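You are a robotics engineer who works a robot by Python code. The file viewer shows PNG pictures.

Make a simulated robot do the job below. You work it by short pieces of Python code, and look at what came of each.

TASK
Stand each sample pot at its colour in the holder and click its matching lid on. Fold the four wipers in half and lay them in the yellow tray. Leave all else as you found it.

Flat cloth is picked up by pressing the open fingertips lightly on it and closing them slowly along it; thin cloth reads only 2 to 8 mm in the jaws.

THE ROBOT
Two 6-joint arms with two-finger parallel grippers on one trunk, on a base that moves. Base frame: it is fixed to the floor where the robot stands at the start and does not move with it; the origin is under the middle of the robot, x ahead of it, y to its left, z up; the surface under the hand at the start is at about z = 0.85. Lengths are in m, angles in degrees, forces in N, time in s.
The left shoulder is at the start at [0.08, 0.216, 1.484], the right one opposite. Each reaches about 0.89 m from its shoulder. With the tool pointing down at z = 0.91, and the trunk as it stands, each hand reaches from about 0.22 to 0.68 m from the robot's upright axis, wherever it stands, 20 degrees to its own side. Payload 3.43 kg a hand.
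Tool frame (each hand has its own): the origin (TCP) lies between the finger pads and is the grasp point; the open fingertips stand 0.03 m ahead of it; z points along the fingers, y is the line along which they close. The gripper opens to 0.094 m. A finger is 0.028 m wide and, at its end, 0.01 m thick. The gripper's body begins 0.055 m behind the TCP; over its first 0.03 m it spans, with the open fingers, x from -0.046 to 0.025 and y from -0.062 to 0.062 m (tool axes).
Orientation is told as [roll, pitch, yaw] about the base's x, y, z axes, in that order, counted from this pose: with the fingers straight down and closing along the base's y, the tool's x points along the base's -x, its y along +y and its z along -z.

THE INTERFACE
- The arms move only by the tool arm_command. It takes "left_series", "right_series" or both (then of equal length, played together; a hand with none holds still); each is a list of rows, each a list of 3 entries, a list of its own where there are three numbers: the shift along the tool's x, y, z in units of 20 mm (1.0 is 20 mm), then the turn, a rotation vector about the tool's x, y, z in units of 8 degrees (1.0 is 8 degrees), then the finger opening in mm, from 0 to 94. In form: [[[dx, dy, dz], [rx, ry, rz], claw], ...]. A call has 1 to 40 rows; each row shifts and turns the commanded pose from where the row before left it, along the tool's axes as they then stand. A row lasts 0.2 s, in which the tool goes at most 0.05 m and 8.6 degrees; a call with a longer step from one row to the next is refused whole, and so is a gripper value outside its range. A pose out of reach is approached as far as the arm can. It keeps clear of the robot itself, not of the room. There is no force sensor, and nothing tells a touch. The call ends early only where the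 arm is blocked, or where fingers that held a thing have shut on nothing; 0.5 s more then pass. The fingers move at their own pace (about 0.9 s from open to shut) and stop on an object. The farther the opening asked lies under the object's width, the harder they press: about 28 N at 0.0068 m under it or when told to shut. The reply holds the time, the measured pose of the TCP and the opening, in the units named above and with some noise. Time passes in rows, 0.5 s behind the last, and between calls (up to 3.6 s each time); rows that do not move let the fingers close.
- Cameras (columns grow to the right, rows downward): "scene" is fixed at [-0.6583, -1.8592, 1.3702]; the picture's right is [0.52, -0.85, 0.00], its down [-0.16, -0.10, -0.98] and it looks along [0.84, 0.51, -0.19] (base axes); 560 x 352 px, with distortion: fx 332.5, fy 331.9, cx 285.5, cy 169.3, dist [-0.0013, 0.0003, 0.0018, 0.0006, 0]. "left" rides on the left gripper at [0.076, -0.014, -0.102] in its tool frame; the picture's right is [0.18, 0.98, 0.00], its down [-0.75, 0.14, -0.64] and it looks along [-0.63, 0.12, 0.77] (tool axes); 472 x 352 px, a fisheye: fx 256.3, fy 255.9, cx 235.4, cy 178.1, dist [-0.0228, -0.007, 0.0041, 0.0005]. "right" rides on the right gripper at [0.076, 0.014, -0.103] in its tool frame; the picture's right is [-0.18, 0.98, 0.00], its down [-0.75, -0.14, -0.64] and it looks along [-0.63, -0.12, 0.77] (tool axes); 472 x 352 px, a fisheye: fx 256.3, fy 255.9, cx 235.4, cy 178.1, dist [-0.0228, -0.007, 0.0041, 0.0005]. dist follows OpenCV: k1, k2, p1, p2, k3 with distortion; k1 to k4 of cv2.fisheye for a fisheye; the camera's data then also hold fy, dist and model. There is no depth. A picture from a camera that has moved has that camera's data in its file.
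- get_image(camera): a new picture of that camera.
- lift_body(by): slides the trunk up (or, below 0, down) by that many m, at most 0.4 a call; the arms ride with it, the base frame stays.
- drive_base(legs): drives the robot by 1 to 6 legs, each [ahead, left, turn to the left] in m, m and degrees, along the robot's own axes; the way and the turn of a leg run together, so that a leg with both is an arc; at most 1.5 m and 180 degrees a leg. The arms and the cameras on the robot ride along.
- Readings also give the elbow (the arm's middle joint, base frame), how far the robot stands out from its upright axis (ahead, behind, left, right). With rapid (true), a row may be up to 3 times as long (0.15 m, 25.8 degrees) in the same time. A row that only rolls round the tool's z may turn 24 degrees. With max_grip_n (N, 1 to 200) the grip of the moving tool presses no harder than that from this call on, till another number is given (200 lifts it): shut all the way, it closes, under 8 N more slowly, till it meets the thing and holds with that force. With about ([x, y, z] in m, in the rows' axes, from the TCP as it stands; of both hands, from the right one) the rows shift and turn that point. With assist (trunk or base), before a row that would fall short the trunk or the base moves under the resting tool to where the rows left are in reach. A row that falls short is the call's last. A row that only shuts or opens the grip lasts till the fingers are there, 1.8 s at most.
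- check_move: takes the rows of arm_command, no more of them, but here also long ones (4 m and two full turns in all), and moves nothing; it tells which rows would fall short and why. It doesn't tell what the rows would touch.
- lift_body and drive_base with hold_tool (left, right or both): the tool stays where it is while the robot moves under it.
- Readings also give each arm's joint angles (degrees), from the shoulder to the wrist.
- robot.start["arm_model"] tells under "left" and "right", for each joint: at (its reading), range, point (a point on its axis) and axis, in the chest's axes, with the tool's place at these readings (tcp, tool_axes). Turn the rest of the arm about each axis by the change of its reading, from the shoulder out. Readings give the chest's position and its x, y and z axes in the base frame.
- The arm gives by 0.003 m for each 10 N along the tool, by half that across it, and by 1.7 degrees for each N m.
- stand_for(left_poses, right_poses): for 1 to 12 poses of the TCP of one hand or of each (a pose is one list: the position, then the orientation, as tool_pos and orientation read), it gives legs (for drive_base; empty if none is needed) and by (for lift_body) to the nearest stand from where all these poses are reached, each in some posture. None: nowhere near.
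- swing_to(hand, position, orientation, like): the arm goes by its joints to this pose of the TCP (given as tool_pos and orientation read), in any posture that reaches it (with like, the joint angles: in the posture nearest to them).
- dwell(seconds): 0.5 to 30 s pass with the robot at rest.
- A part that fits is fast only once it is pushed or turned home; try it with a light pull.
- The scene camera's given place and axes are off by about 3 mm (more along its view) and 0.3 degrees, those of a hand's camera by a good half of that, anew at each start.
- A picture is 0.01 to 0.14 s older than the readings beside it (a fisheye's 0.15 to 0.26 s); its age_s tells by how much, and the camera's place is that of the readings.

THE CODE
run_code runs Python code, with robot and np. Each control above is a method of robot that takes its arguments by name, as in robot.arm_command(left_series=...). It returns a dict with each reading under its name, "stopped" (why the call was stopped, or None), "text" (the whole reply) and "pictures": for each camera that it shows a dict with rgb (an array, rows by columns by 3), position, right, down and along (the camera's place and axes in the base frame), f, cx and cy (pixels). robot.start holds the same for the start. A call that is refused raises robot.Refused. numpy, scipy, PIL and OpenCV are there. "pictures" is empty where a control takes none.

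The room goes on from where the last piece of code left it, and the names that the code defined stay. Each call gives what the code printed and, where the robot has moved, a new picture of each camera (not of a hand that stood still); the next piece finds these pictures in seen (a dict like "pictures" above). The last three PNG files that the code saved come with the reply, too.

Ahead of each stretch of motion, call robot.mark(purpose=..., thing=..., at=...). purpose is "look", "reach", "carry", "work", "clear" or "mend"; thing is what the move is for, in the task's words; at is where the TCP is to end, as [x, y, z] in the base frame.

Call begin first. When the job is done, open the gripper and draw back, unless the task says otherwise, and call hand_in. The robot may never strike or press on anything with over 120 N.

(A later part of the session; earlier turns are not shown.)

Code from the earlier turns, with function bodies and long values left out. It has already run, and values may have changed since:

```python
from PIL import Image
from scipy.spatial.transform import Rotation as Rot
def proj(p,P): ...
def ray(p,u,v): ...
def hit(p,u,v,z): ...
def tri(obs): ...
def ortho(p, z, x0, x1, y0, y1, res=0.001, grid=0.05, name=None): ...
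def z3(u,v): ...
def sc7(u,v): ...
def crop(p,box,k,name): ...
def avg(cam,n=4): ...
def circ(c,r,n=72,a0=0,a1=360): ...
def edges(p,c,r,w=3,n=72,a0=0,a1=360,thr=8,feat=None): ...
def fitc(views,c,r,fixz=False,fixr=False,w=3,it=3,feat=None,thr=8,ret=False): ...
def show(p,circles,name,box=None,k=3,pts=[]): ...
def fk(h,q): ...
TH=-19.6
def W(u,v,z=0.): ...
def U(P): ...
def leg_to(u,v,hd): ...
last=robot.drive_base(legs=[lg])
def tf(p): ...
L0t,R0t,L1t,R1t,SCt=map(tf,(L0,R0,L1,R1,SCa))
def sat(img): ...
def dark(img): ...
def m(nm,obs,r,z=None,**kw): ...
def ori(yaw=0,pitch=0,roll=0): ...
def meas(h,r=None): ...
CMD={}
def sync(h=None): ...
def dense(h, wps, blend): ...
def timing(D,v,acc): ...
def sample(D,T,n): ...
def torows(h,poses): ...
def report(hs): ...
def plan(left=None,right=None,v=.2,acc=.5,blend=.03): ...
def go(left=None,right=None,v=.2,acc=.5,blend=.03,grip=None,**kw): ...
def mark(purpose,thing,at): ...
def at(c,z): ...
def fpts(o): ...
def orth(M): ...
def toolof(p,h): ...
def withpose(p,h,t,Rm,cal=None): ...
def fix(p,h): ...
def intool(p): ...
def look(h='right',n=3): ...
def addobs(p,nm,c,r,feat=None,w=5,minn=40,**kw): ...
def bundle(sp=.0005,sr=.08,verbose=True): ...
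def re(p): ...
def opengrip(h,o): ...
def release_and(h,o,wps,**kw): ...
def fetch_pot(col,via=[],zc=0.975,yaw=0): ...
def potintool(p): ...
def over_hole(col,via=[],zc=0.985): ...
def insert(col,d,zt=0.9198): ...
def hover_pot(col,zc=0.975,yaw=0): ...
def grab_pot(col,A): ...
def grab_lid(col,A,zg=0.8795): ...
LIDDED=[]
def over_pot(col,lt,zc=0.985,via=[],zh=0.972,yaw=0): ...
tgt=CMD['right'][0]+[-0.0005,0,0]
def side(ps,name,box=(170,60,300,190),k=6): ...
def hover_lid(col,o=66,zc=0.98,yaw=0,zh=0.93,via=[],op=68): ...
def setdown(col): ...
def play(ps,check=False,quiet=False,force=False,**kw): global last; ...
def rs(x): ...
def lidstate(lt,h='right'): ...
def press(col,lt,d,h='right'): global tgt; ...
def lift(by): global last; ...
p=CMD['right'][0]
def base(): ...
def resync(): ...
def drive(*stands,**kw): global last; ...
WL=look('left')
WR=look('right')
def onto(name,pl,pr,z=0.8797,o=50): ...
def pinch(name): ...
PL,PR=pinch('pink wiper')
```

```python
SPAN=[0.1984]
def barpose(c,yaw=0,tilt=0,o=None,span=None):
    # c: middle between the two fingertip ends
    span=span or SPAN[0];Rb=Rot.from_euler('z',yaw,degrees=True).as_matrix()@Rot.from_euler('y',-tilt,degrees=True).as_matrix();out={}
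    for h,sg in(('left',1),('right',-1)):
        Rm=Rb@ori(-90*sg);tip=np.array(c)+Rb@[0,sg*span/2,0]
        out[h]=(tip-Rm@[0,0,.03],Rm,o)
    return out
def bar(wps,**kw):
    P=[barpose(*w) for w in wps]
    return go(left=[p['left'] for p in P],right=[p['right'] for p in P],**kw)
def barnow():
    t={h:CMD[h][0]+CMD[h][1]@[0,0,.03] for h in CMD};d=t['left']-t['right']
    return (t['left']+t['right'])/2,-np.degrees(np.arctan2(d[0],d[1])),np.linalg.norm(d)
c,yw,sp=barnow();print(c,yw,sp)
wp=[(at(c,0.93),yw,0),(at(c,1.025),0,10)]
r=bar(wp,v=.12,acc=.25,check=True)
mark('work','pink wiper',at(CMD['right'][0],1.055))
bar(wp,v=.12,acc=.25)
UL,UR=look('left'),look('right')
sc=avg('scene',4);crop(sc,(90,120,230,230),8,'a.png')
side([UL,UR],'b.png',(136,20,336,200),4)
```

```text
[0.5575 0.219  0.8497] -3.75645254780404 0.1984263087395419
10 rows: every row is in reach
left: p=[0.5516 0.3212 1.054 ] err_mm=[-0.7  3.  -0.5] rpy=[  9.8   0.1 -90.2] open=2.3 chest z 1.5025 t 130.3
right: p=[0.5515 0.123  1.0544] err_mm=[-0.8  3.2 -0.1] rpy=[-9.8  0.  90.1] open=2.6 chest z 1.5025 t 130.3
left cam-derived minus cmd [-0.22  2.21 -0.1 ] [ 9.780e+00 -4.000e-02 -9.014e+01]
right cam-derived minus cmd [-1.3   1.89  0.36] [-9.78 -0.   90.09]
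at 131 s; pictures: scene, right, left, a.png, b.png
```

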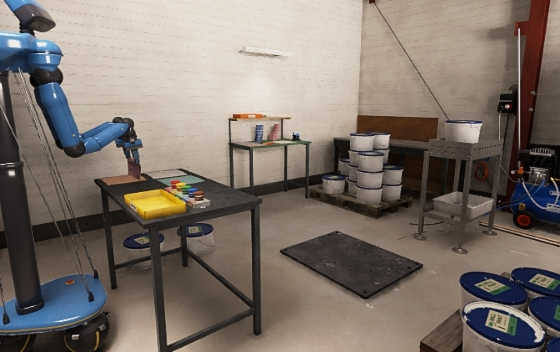

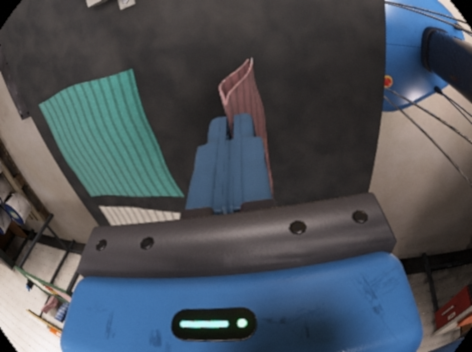

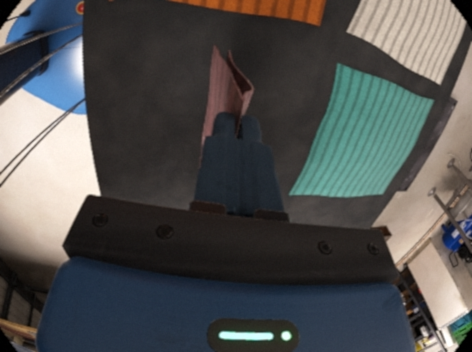

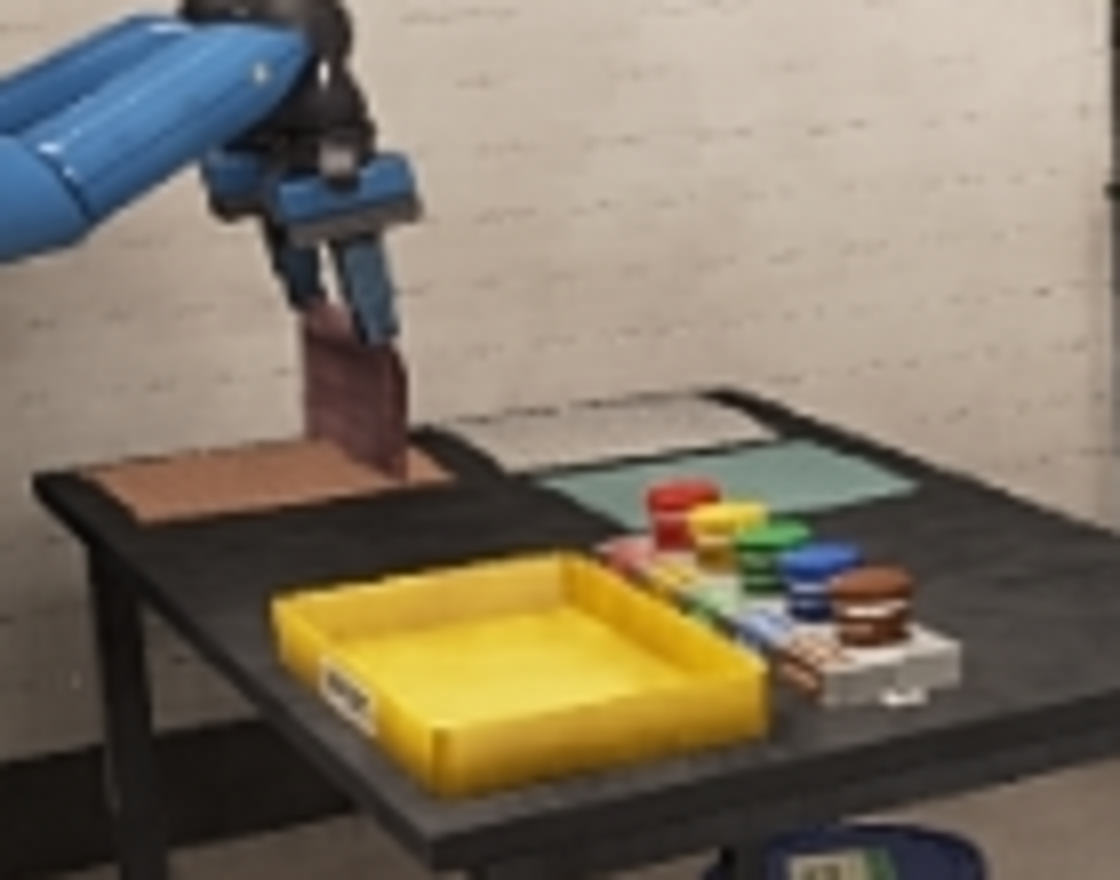

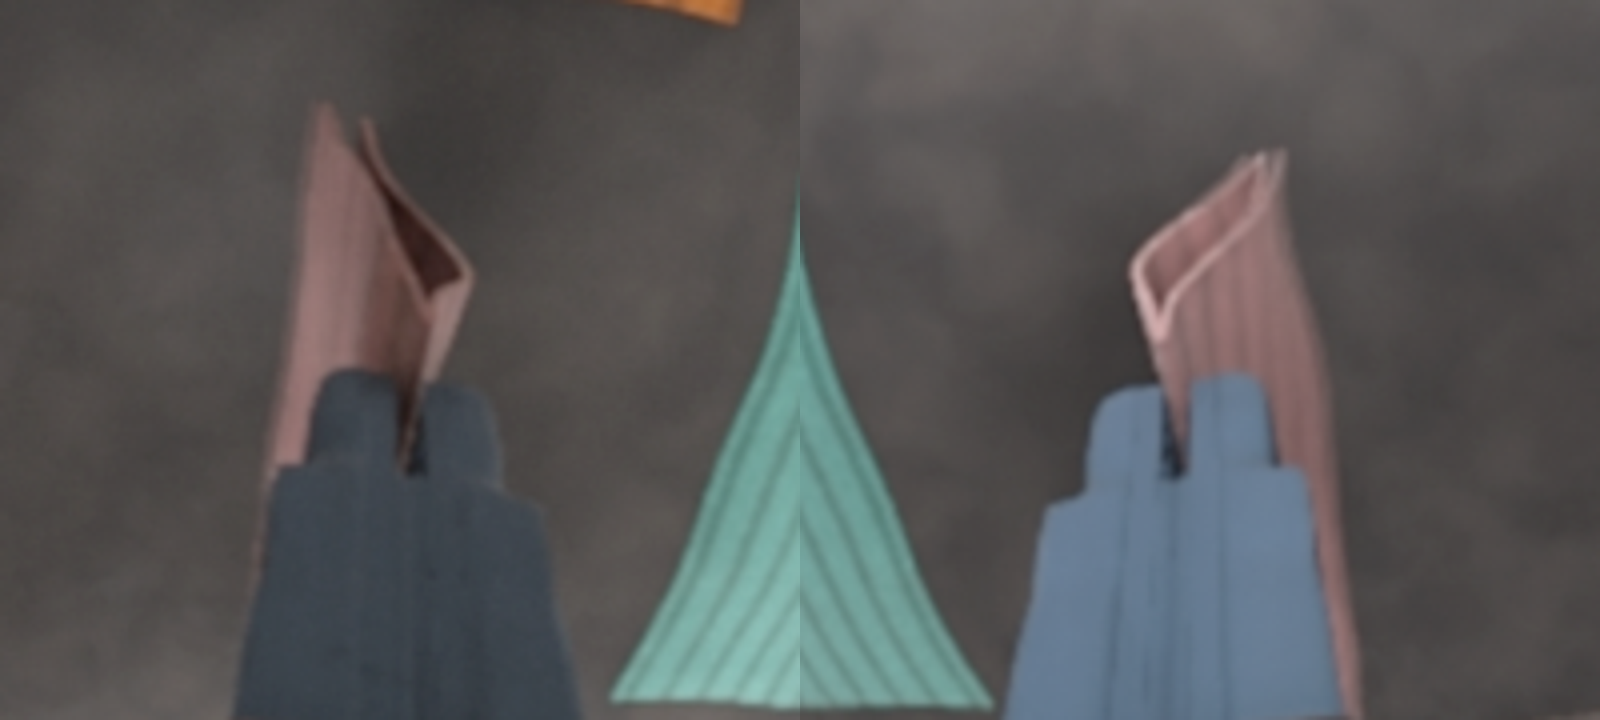

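```python
r_=ray(SCt,90+403/8-.5,120+478/8-.5);t=(0.095-SCt['position'][1])/r_[1];print('bottom edge',SCt['position']+t*r_)
mark('carry','pink wiper',(0.54,-0.382,1.055))
drive((0.068,-0.283,0))
VL,VR=look('left'),look('right')
ortho(VL,0.895,0.35,0.78,-0.52,0.0,res=.0006,name='a.png');ortho(VR,0.895,0.35,0.78,-0.52,0.0,res=.0006,name='b.png')
print(barnow())
```

```text
bottom edge [0.55187741 0.095      0.92644223]
base [ 0.068 -0.281  0.4  ] None t 134.8 []
left: p=[ 0.5417 -0.1738  1.0539] err_mm=[-0.2  1.3 -0.5] rpy=[ 10.1  -0.2 -90.1] open=2.3 chest z 1.5025 t 134.8
right: p=[ 0.5422 -0.372   1.0546] err_mm=[ 0.6  3.1 -0.4] rpy=[-10.1   0.3  90.1] open=2.6 chest z 1.5025 t 134.8
left cam-derived minus cmd [ 0.1  -2.26  0.07] [ 10.1   -0.11 -90.11]
right cam-derived minus cmd [0.16 0.57 0.06] [-10.09   0.22  90.12]
(array([ 0.54703285, -0.27519501,  1.02519141]), np.float64(-0.09529965079776928), np.float64(0.19992576914676777))
at 135 s; pictures: scene, right, left, a.png, b.png
```

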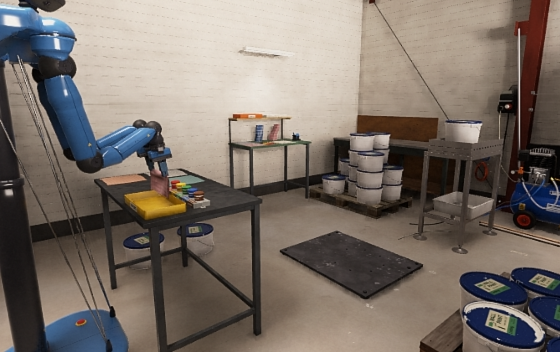

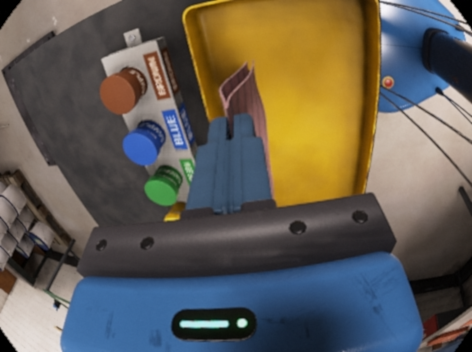

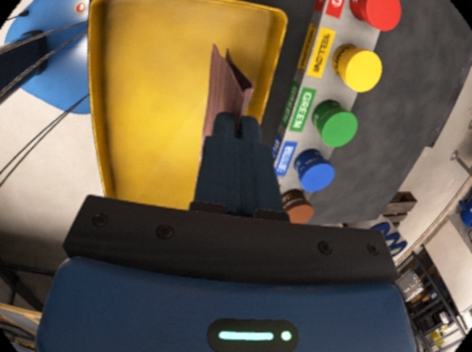

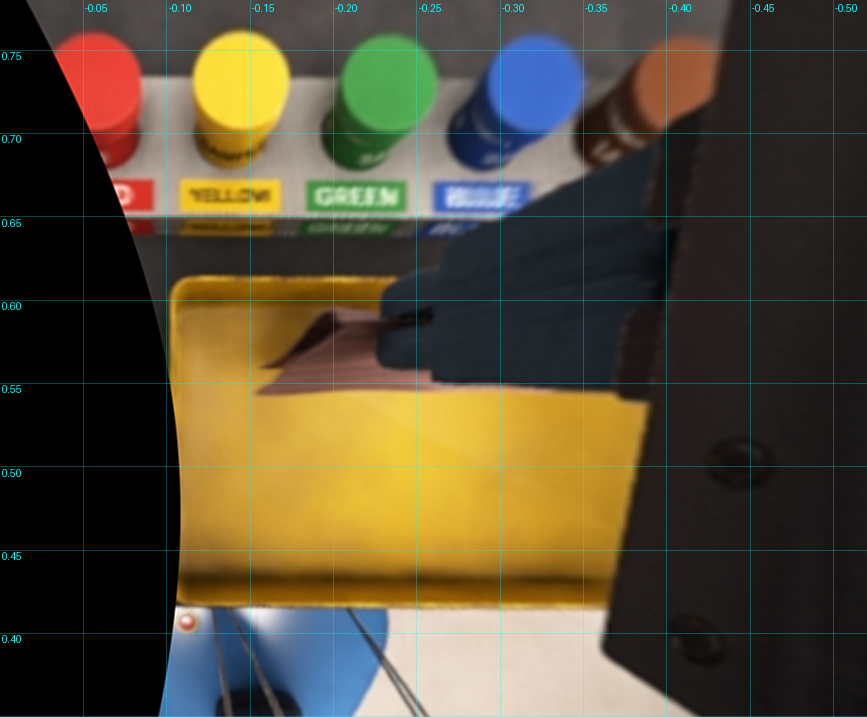

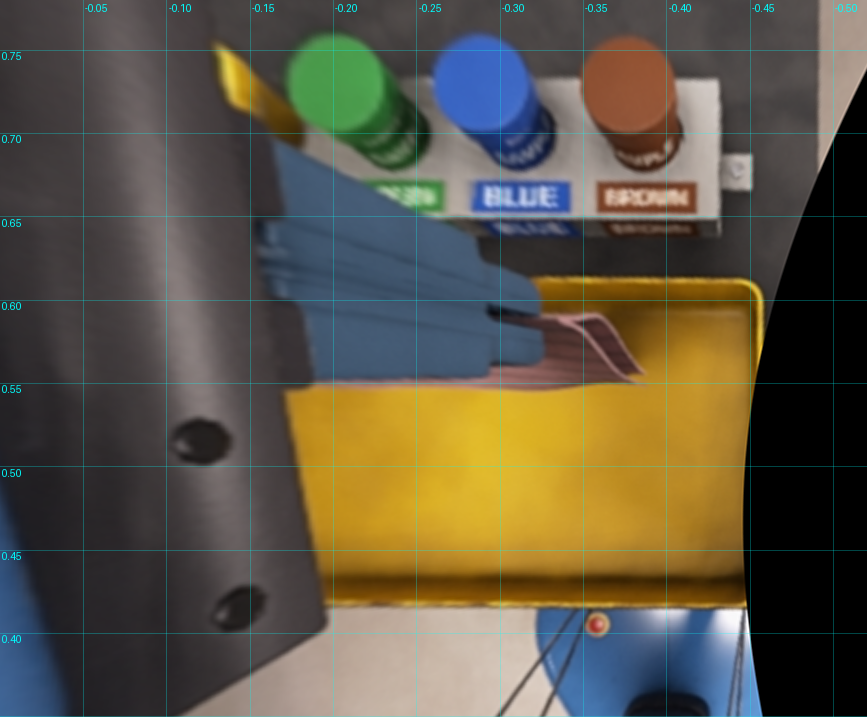

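```python
for h,p in(('left',VL),('right',VR)): CMD[h][0]=p['t'].copy()
def laypath(ue,vc,zf,tilt=38):
    return [((ue-0.002,vc,zf+0.125),0,12),((ue-0.003,vc,zf+0.103),0,14),((ue-0.03,vc,zf+0.082),0,22),((ue-0.07,vc,zf+0.045),0,32),((ue-0.103,vc,zf+0.016),0,tilt)]
wp=laypath(0.595,-0.2805,0.853)
r=bar(wp,v=.08,acc=.2,blend=.015,check=True)
if 'every row' in r['text']:
    mark('carry','pink wiper',barpose(*wp[-1])['right'][0])
    bar(wp,v=.08,acc=.2,blend=.015)
    DL,DR=look('left'),look('right')
    sc=avg('scene',4);crop(sc,(90,130,230,230),8,'a.png')
    side([DL,DR],'b.png',(36,0,436,240),2)
```

```text
17 rows: every row is in reach
left: p=[ 0.4739 -0.1791  0.8926] err_mm=[ 0.4  2.2 -0. ] rpy=[ 37.9   0.  -90.2] open=2.3 chest z 1.5025 t 139.8
right: p=[ 0.4743 -0.379   0.8921] err_mm=[ 0.8  0.7 -0.5] rpy=[-37.8  -0.1  90. ] open=2.6 chest z 1.5025 t 139.8
left cam-derived minus cmd [0.76 1.48 0.33] [ 37.89  -0.1  -90.16]
right cam-derived minus cmd [ 0.27 -0.25  0.04] [-37.82  -0.1   90.1 ]
at 140 s; pictures: scene, right, left, a.png, b.png
```

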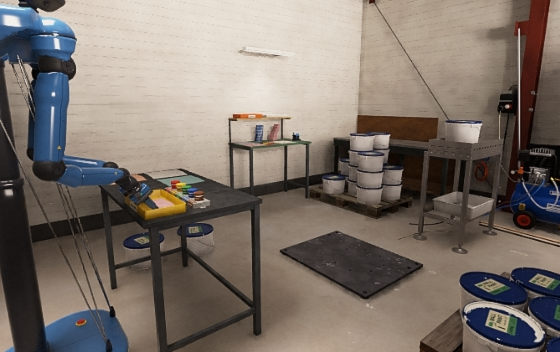

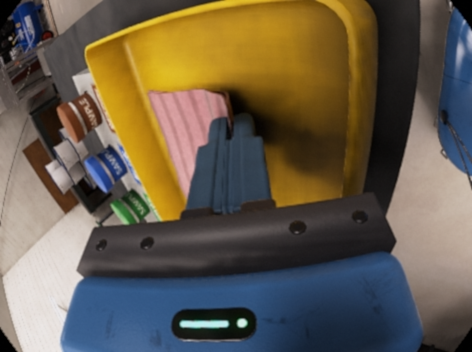

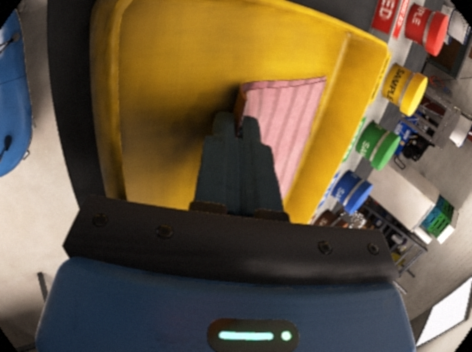

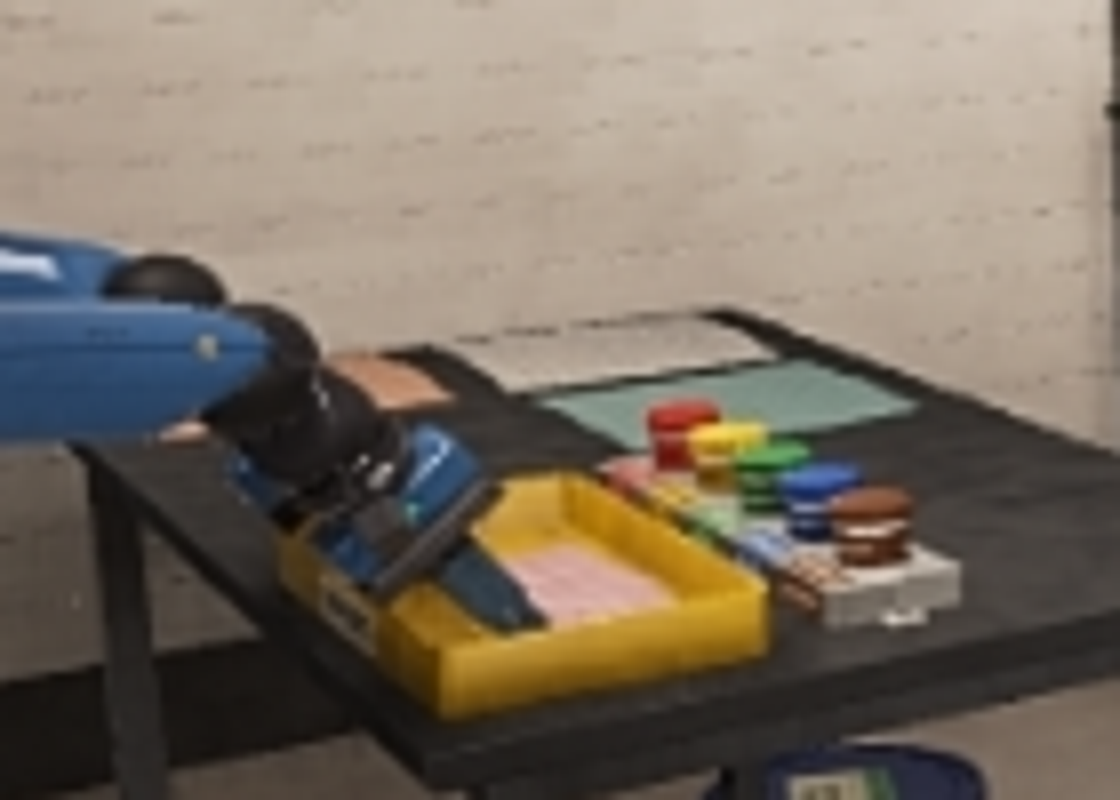

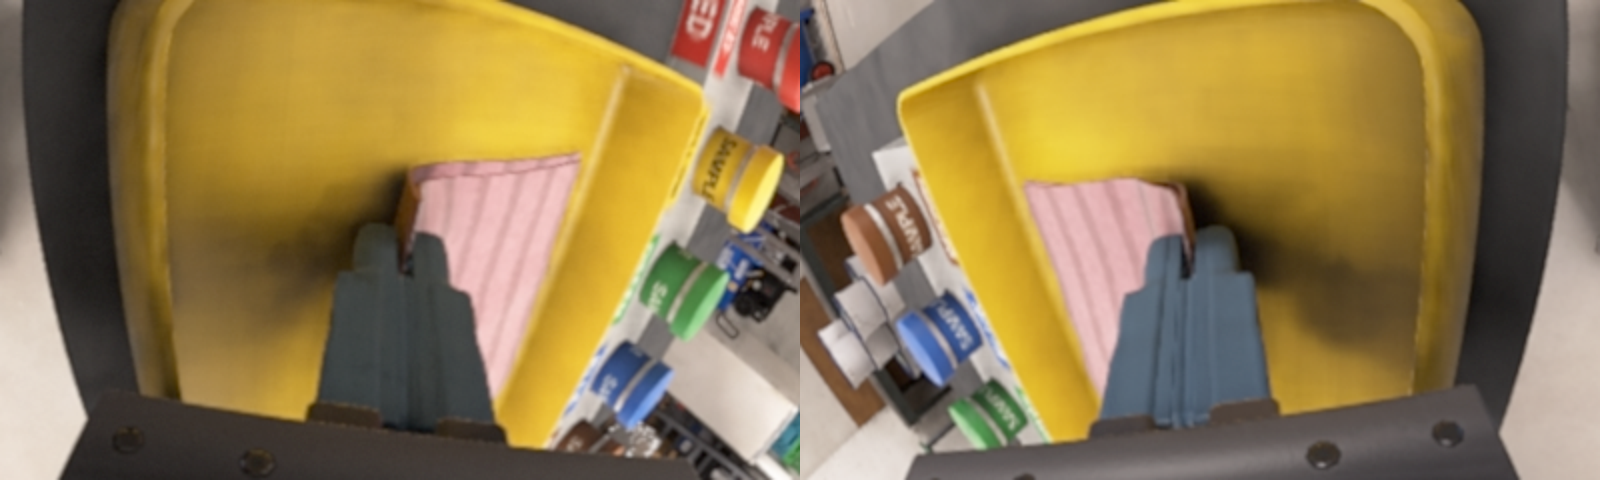

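```python
def letgo(name,end,tilt=38,endyaw=0):
    c,yw,sp=barnow();back=np.array([-np.sin(np.radians(tilt)),0,np.cos(np.radians(tilt))])
    mark('clear',name,barpose(end)['right'][0])
    play({h:opengrip(h,20) for h in CMD},quiet=True)
    bar([(c+back*0.045,yw,tilt,20),(end,endyaw,0,50)],v=.12,acc=.2,blend=.02)
letgo('pink wiper',(0.52,-0.2805,0.995))
def trayviews(z=0.856):
    a,b=look('left'),look('right')
    I=[np.array(ortho(p,z,0.39,0.65,-0.48,-0.08,res=.0005)) for p in(a,b)]
    Image.fromarray(np.concatenate(I,1)).save('a.png')
    sc=avg('scene',4);crop(sc,(110,160,230,230),10,'b.png');return a,b
EL,ER=trayviews()
```

```text
left: p=[ 0.52   -0.1788  1.0253] err_mm=[0.  2.5 0.3] rpy=[  0.1   0.3 -90.1] open=48.5 chest z 1.5025 t 143.2
right: p=[ 0.5207 -0.3798  1.0244] err_mm=[ 0.7 -0.1 -0.6] rpy=[ 0.1 -0.  89.9] open=48.5 chest z 1.5025 t 143.2
left cam-derived minus cmd [0.44 1.86 0.71] [  0.1    0.16 -90.07]
right cam-derived minus cmd [ 0.19 -1.15  0.15] [ 7.000e-02 -5.000e-02  8.996e+01]
at 143 s; pictures: scene, right, left, a.png, b.png
```

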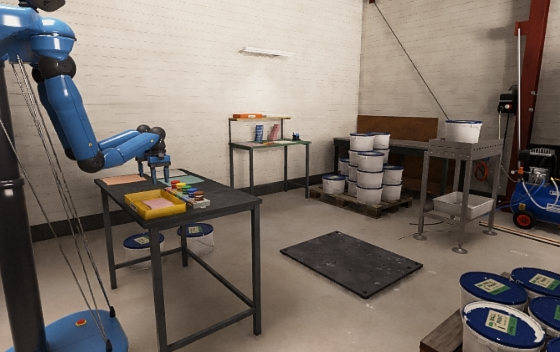

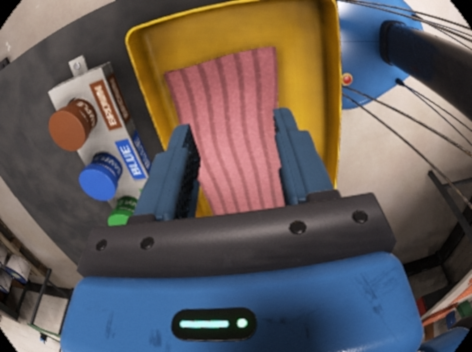

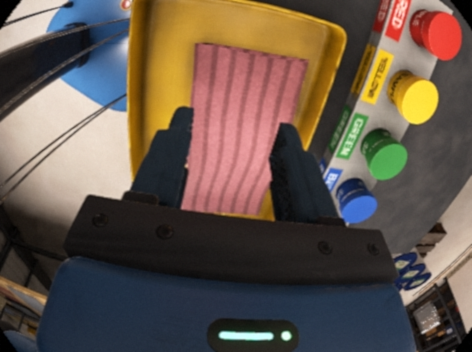

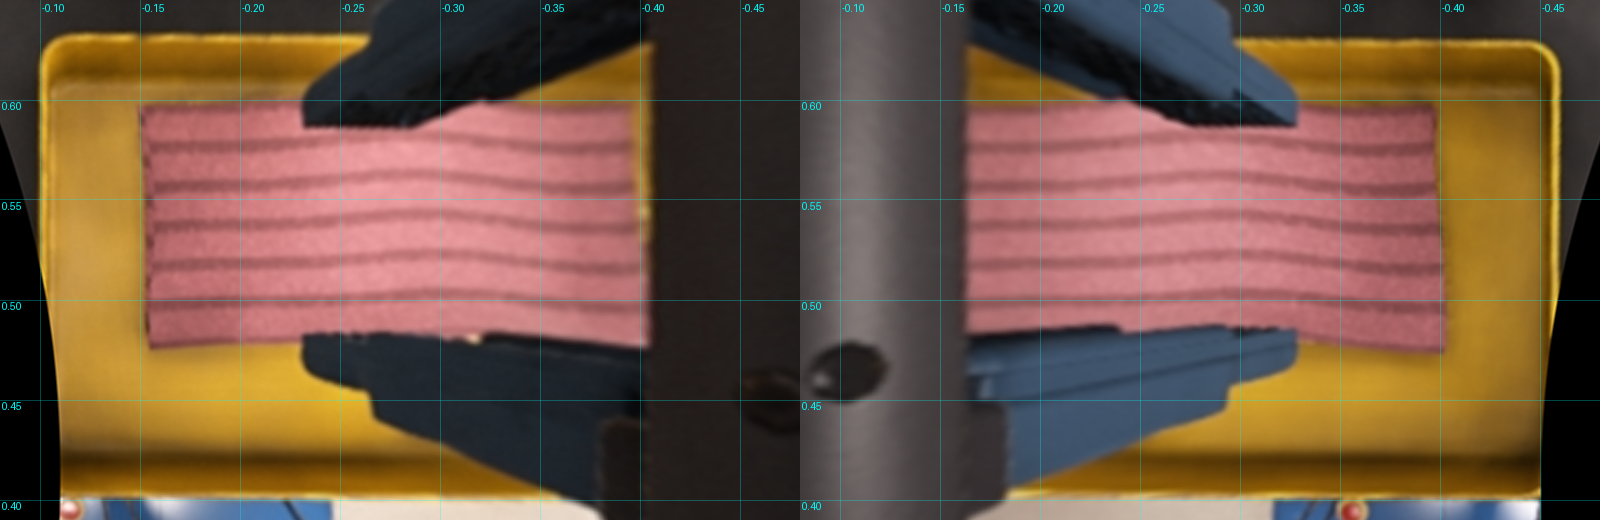

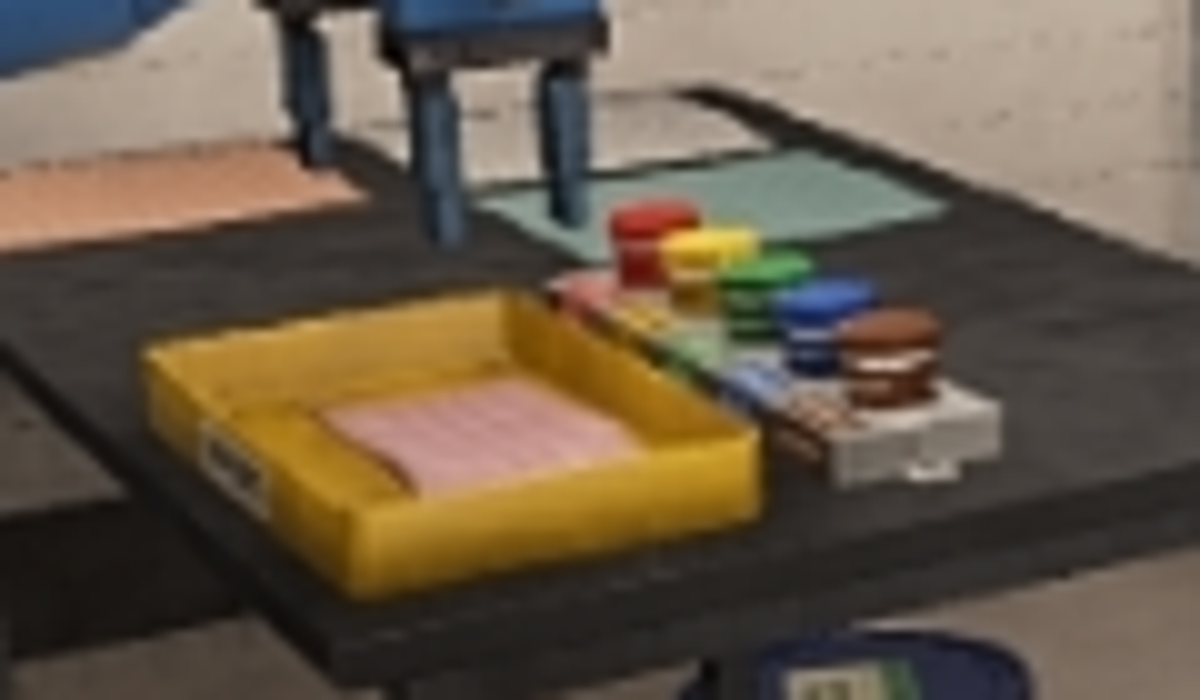

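```python
def drive(*stands,**kw):
    global last
    legs=[];keep=last
    for st in stands:
        legs.append(leg_to(*st));T=W(st[0],st[1]);last={'robot x, y, heading':[T[0],T[1],st[2]+TH]}
    last=keep
    last=robot.drive_base(legs=legs,**kw)
    print('base',np.round(base(),3),last['stopped'],'t',last['time'],[l for l in last['text'].split('\n') if ':' not in l or 'bump' in l])
    out=[]
    for h in('left','right'):
        p=fix(tf(avg(h,2)),h);p=fix(tf(avg(h,3)),h);CMD[h][0]=p['t'].copy();CMD[h][1]=p['R'].copy();out.append(p)
    report(['left','right']);return out
def wiperviews(a,b,u0,u1,v0,v1):
    ortho(a,0.851,u0,u1,v0,v1,res=.0005,name='a.png');ortho(b,0.851,u0,u1,v0,v1,res=.0005,name='b.png')
mark('reach','orange wiper',(0.56,0.41,1.025))
WL,WR=drive((0.06,0.505,0))
wiperviews(WL,WR,0.38,0.78,0.3,0.7)
```

```text
base [ 0.066  0.506 -0.1  ] None t 148.2 []
left: p=[0.5149 0.6025 1.0252] err_mm=[-0.4  0.7 -0.5] rpy=[  0.2   0.4 -90.4] open=48.5 chest z 1.5025 t 148.2
right: p=[0.5144 0.4022 1.0247] err_mm=[ 0.5  1.2 -0.5] rpy=[ 0.  -0.1 89.6] open=48.5 chest z 1.5025 t 148.2
at 148 s; pictures: scene, right, left, a.png, b.png
```

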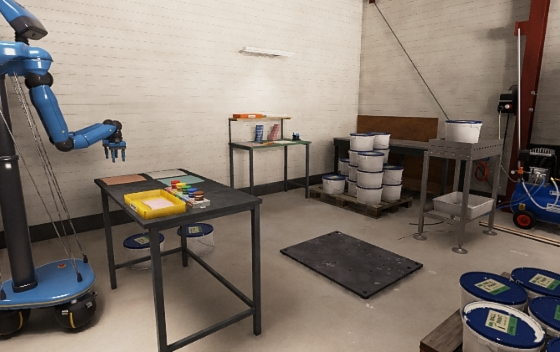

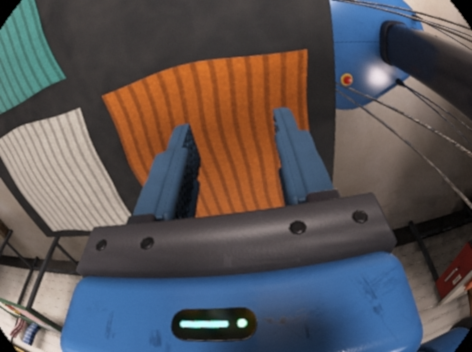

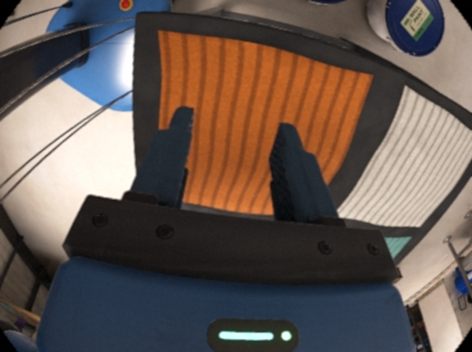

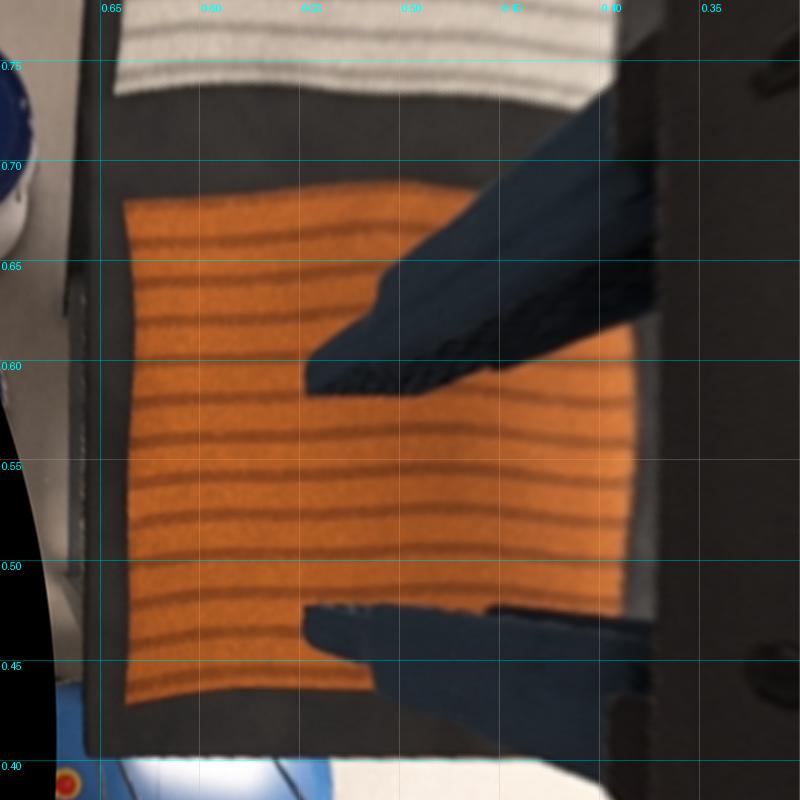

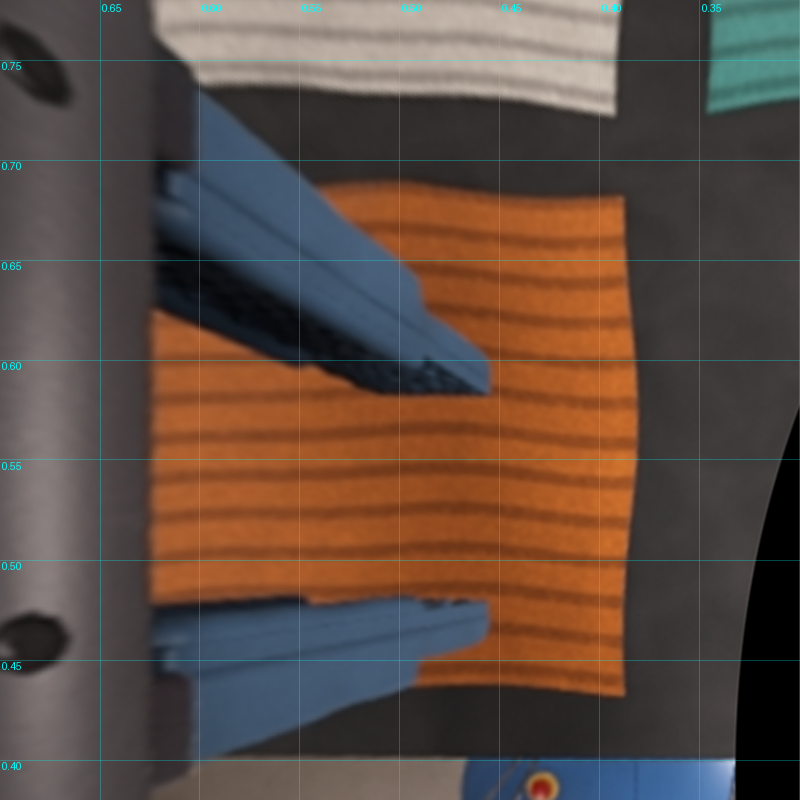

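```python
TL,TR=onto('orange wiper',(0.5575,0.607),(0.558,0.4085))
assert TL['t'][2]-CMD['left'][0][2]>0.0008 and TR['t'][2]-CMD['right'][0][2]>0.0008
PL,PR=pinch('orange wiper')
side([PL,PR],'a.png',(36,20,436,240),2)
```

```text
yaw 0.14432155752267814 span 0.19850062972192306
left: p=[0.5574 0.6088 0.8815] err_mm=[-0.1  1.8  1.8] rpy=[  0.1   0.1 -89.9] open=48.5 chest z 1.5027 t 150.4
right: p=[0.5592 0.411  0.8814] err_mm=[1.2 2.5 1.7] rpy=[-0.   0.1 90.1] open=48.5 chest z 1.5027 t 150.4
left cam-derived minus cmd [0.23 1.16 2.25] [ 1.400e-01 -1.000e-02 -8.987e+01]
right cam-derived minus cmd [0.73 1.35 2.46] [4.000e-02 1.000e-01 9.014e+01]
left: p=[0.5571 0.6086 0.8815] err_mm=[-0.4  1.6  1.8] rpy=[  0.1   0.  -89.9] open=2.6 chest z 1.5025 t 153.3
right: p=[0.5586 0.4112 0.8814] err_mm=[0.6 2.7 1.7] rpy=[ 0.1  0.1 90. ] open=2.6 chest z 1.5025 t 153.3
left cam-derived minus cmd [0.06 1.09 2.24] [ 5.000e-02 -1.000e-01 -8.985e+01]
right cam-derived minus cmd [0.11 1.66 2.3 ] [ 0.11  0.13 90.01]
at 153 s; pictures: scene, right, left, a.png
```

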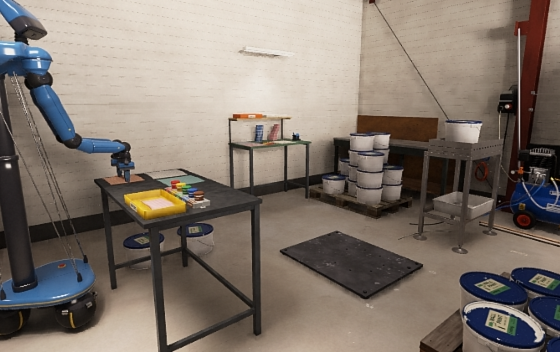

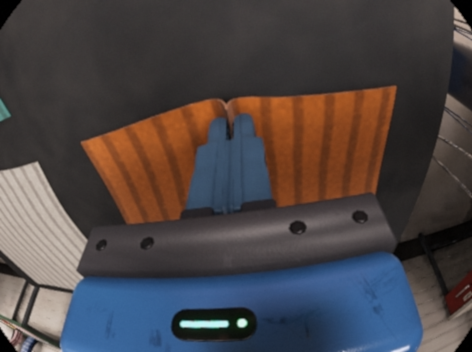

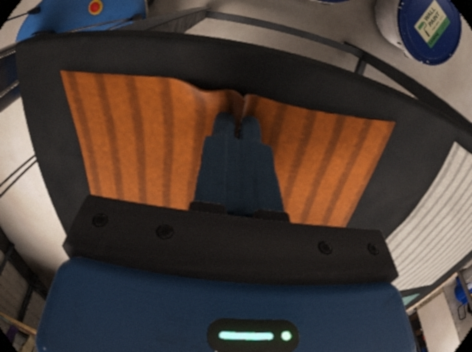

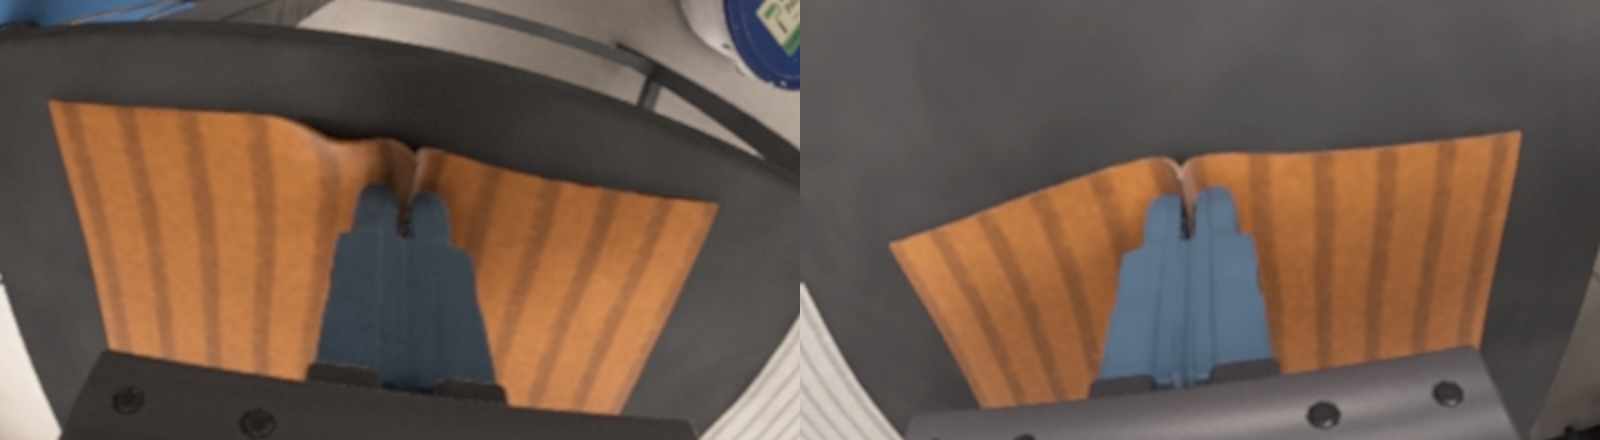

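```python
def raise_it(name,z=1.022):
    c,yw,sp=barnow();SPAN[0]=sp
    mark('work',name,at(CMD['right'][0],z+.03))
    bar([(at(c,0.93),yw,0),(at(c,z),0,10)],v=.12,acc=.25)
    assert last['left_opening']>0.0012 and last['right_opening']>0.0012
raise_it('orange wiper')
mark('carry','orange wiper',(0.56,-0.382,1.055))
VL,VR=drive((0.068,-0.281,0))
print(barnow());side([VL,VR],'a.png',(136,20,336,200),4)
```

```text
left: p=[0.552  0.6089 1.0514] err_mm=[-0.5  1.9 -0.1] rpy=[  9.9  -0.1 -89.9] open=2.6 chest z 1.5025 t 155.8
right: p=[0.5534 0.411  1.051 ] err_mm=[ 0.8  2.5 -0.5] rpy=[-9.6  0.  90. ] open=2.6 chest z 1.5025 t 155.8
base [ 0.065 -0.286  0.   ] None t 160.5 []
left: p=[ 0.5528 -0.1818  1.051 ] err_mm=[-0.4  0.6 -0.5] rpy=[  9.9   0.  -89.9] open=2.6 chest z 1.5025 t 160.5
right: p=[ 0.554  -0.3798  1.0509] err_mm=[ 0.4  1.1 -0.5] rpy=[-10.    0.1  90. ] open=2.6 chest z 1.5025 t 160.5
(array([ 0.55858422, -0.28166645,  1.02189537]), np.float64(0.10955961154988246), np.float64(0.19843526164281078))
at 161 s; pictures: scene, right, left, a.png
```

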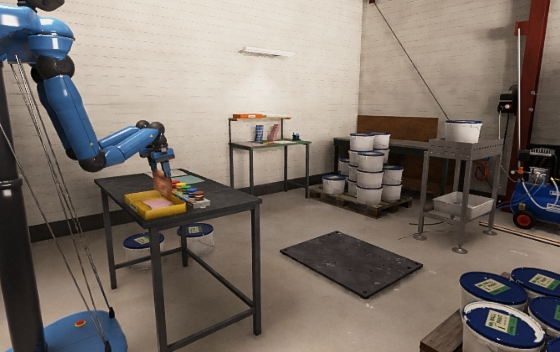

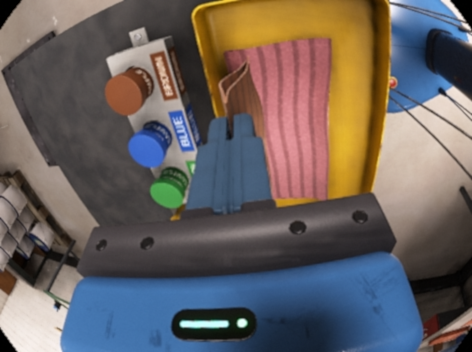

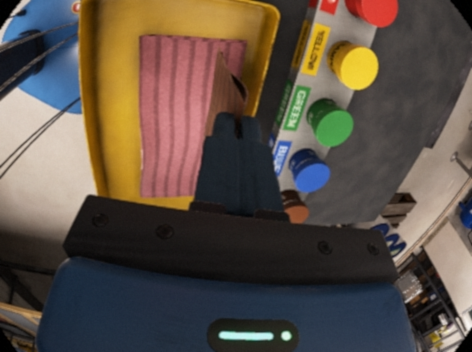

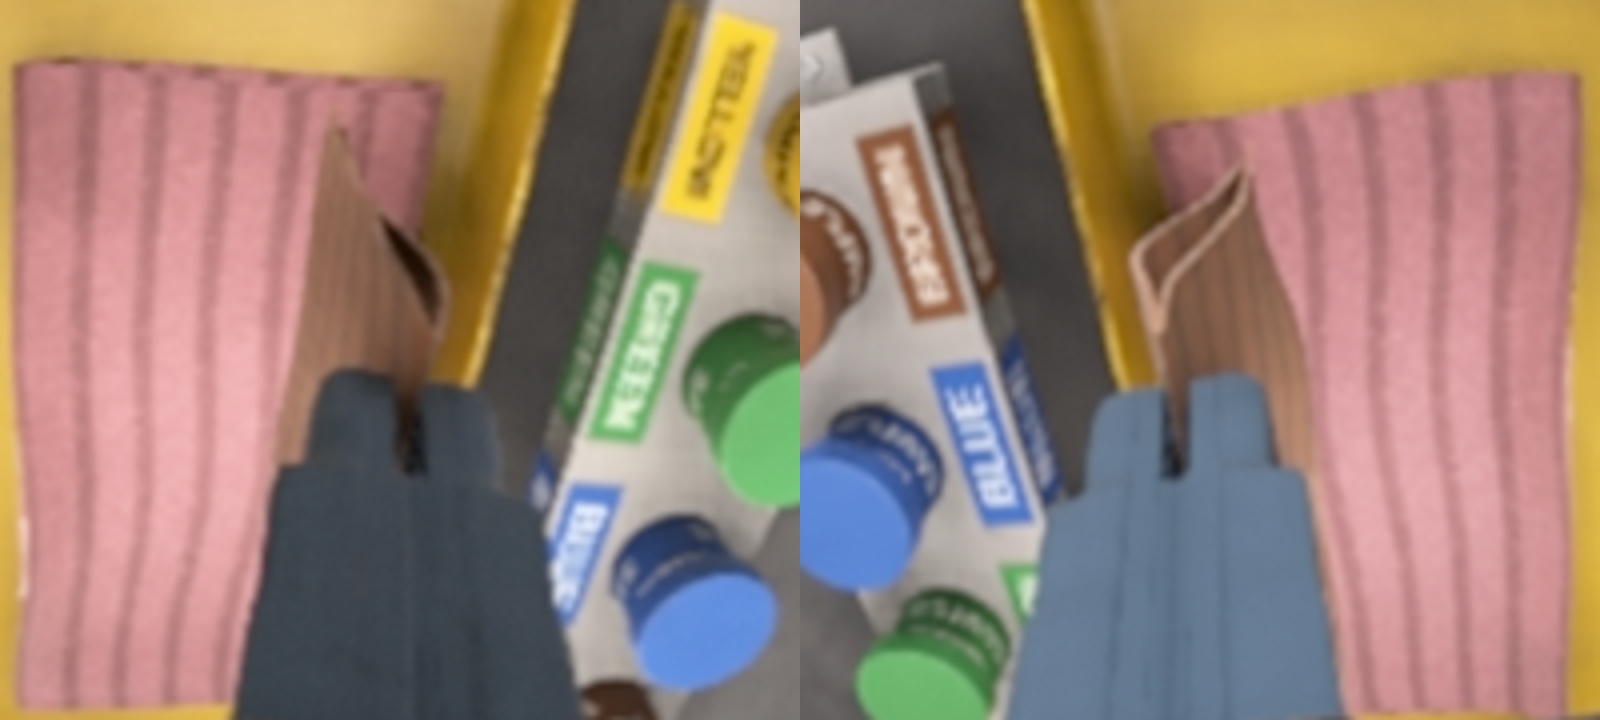

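```python
def lay(name,ue,vc,zf,tilt=38):
    wp=laypath(ue,vc,zf,tilt)
    mark('carry',name,barpose(*wp[-1])['right'][0])
    bar(wp,v=.08,acc=.2,blend=.015)
    DL,DR=look('left'),look('right')
    side([DL,DR],'b.png',(36,0,436,240),2)
lay('orange wiper',0.587,-0.2805,0.857)
```

```text
left: p=[ 0.4645 -0.1791  0.8959] err_mm=[-1.   2.2 -0.7] rpy=[ 37.8   0.1 -90.2] open=2.3 chest z 1.5025 t 164.2
right: p=[ 0.466  -0.377   0.8967] err_mm=[0.4 2.7 0.1] rpy=[-37.9   0.   90. ] open=2.6 chest z 1.5025 t 164.2
left cam-derived minus cmd [-0.69  1.63 -0.2 ] [ 3.777e+01 -5.000e-02 -9.023e+01]
right cam-derived minus cmd [-0.11  1.7   0.71] [-3.795e+01  4.000e-02  9.005e+01]
at 164 s; pictures: scene, right, left, b.png
```

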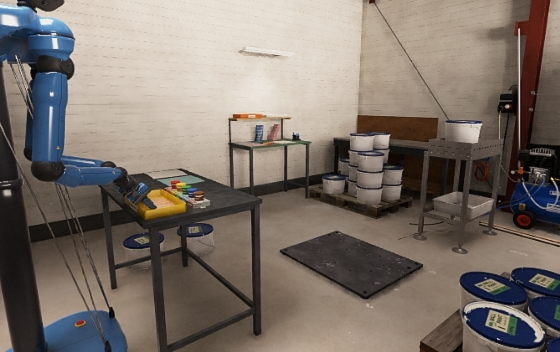

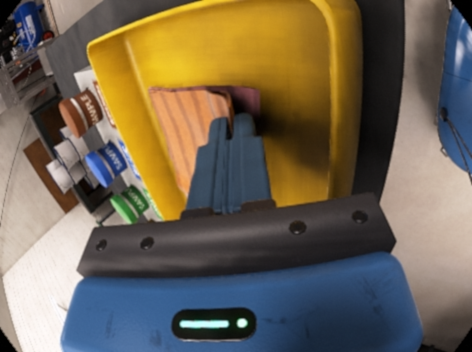

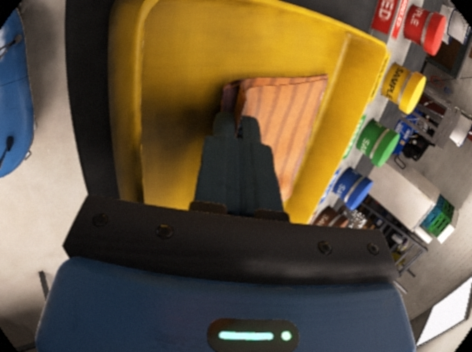

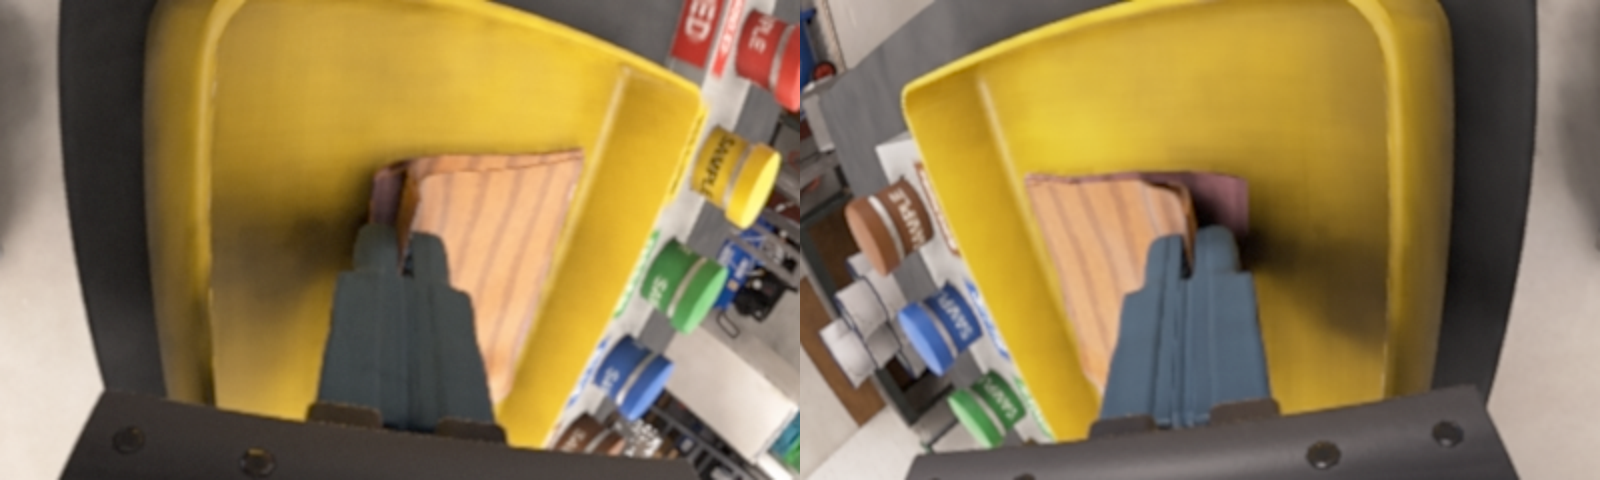

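```python
def letgo(name,end,tilt=38,endyaw=0):
    c,yw,sp=barnow();back=np.array([-np.sin(np.radians(tilt)),0,np.cos(np.radians(tilt))])
    mark('clear',name,barpose(end)['right'][0])
    play({h:opengrip(h,20) for h in CMD},quiet=True)
    bar([(c+back*0.045,yw,tilt,20),((0.50,c[1],0.965),endyaw*.4,15,38),(end,endyaw,0,50)],v=.15,acc=.2,blend=.03)
letgo('orange wiper',(0.672,-0.2805,0.995))
EL,ER=trayviews(0.86)
```

```text
left: p=[ 0.6715 -0.1791  1.0242] err_mm=[-0.5  2.1 -0.8] rpy=[  0.    0.3 -90.2] open=48.5 chest z 1.5025 t 168.3
right: p=[ 0.6719 -0.3775  1.0245] err_mm=[-0.1  2.3 -0.5] rpy=[-0.1  0.  90. ] open=49.2 chest z 1.5025 t 168.3
left cam-derived minus cmd [-0.15  1.59 -0.24] [ 1.000e-02  1.800e-01 -9.015e+01]
right cam-derived minus cmd [-0.63  1.17  0.3 ] [-1.000e-01  2.000e-02  9.002e+01]
at 168 s; pictures: scene, right, left, a.png, b.png
```

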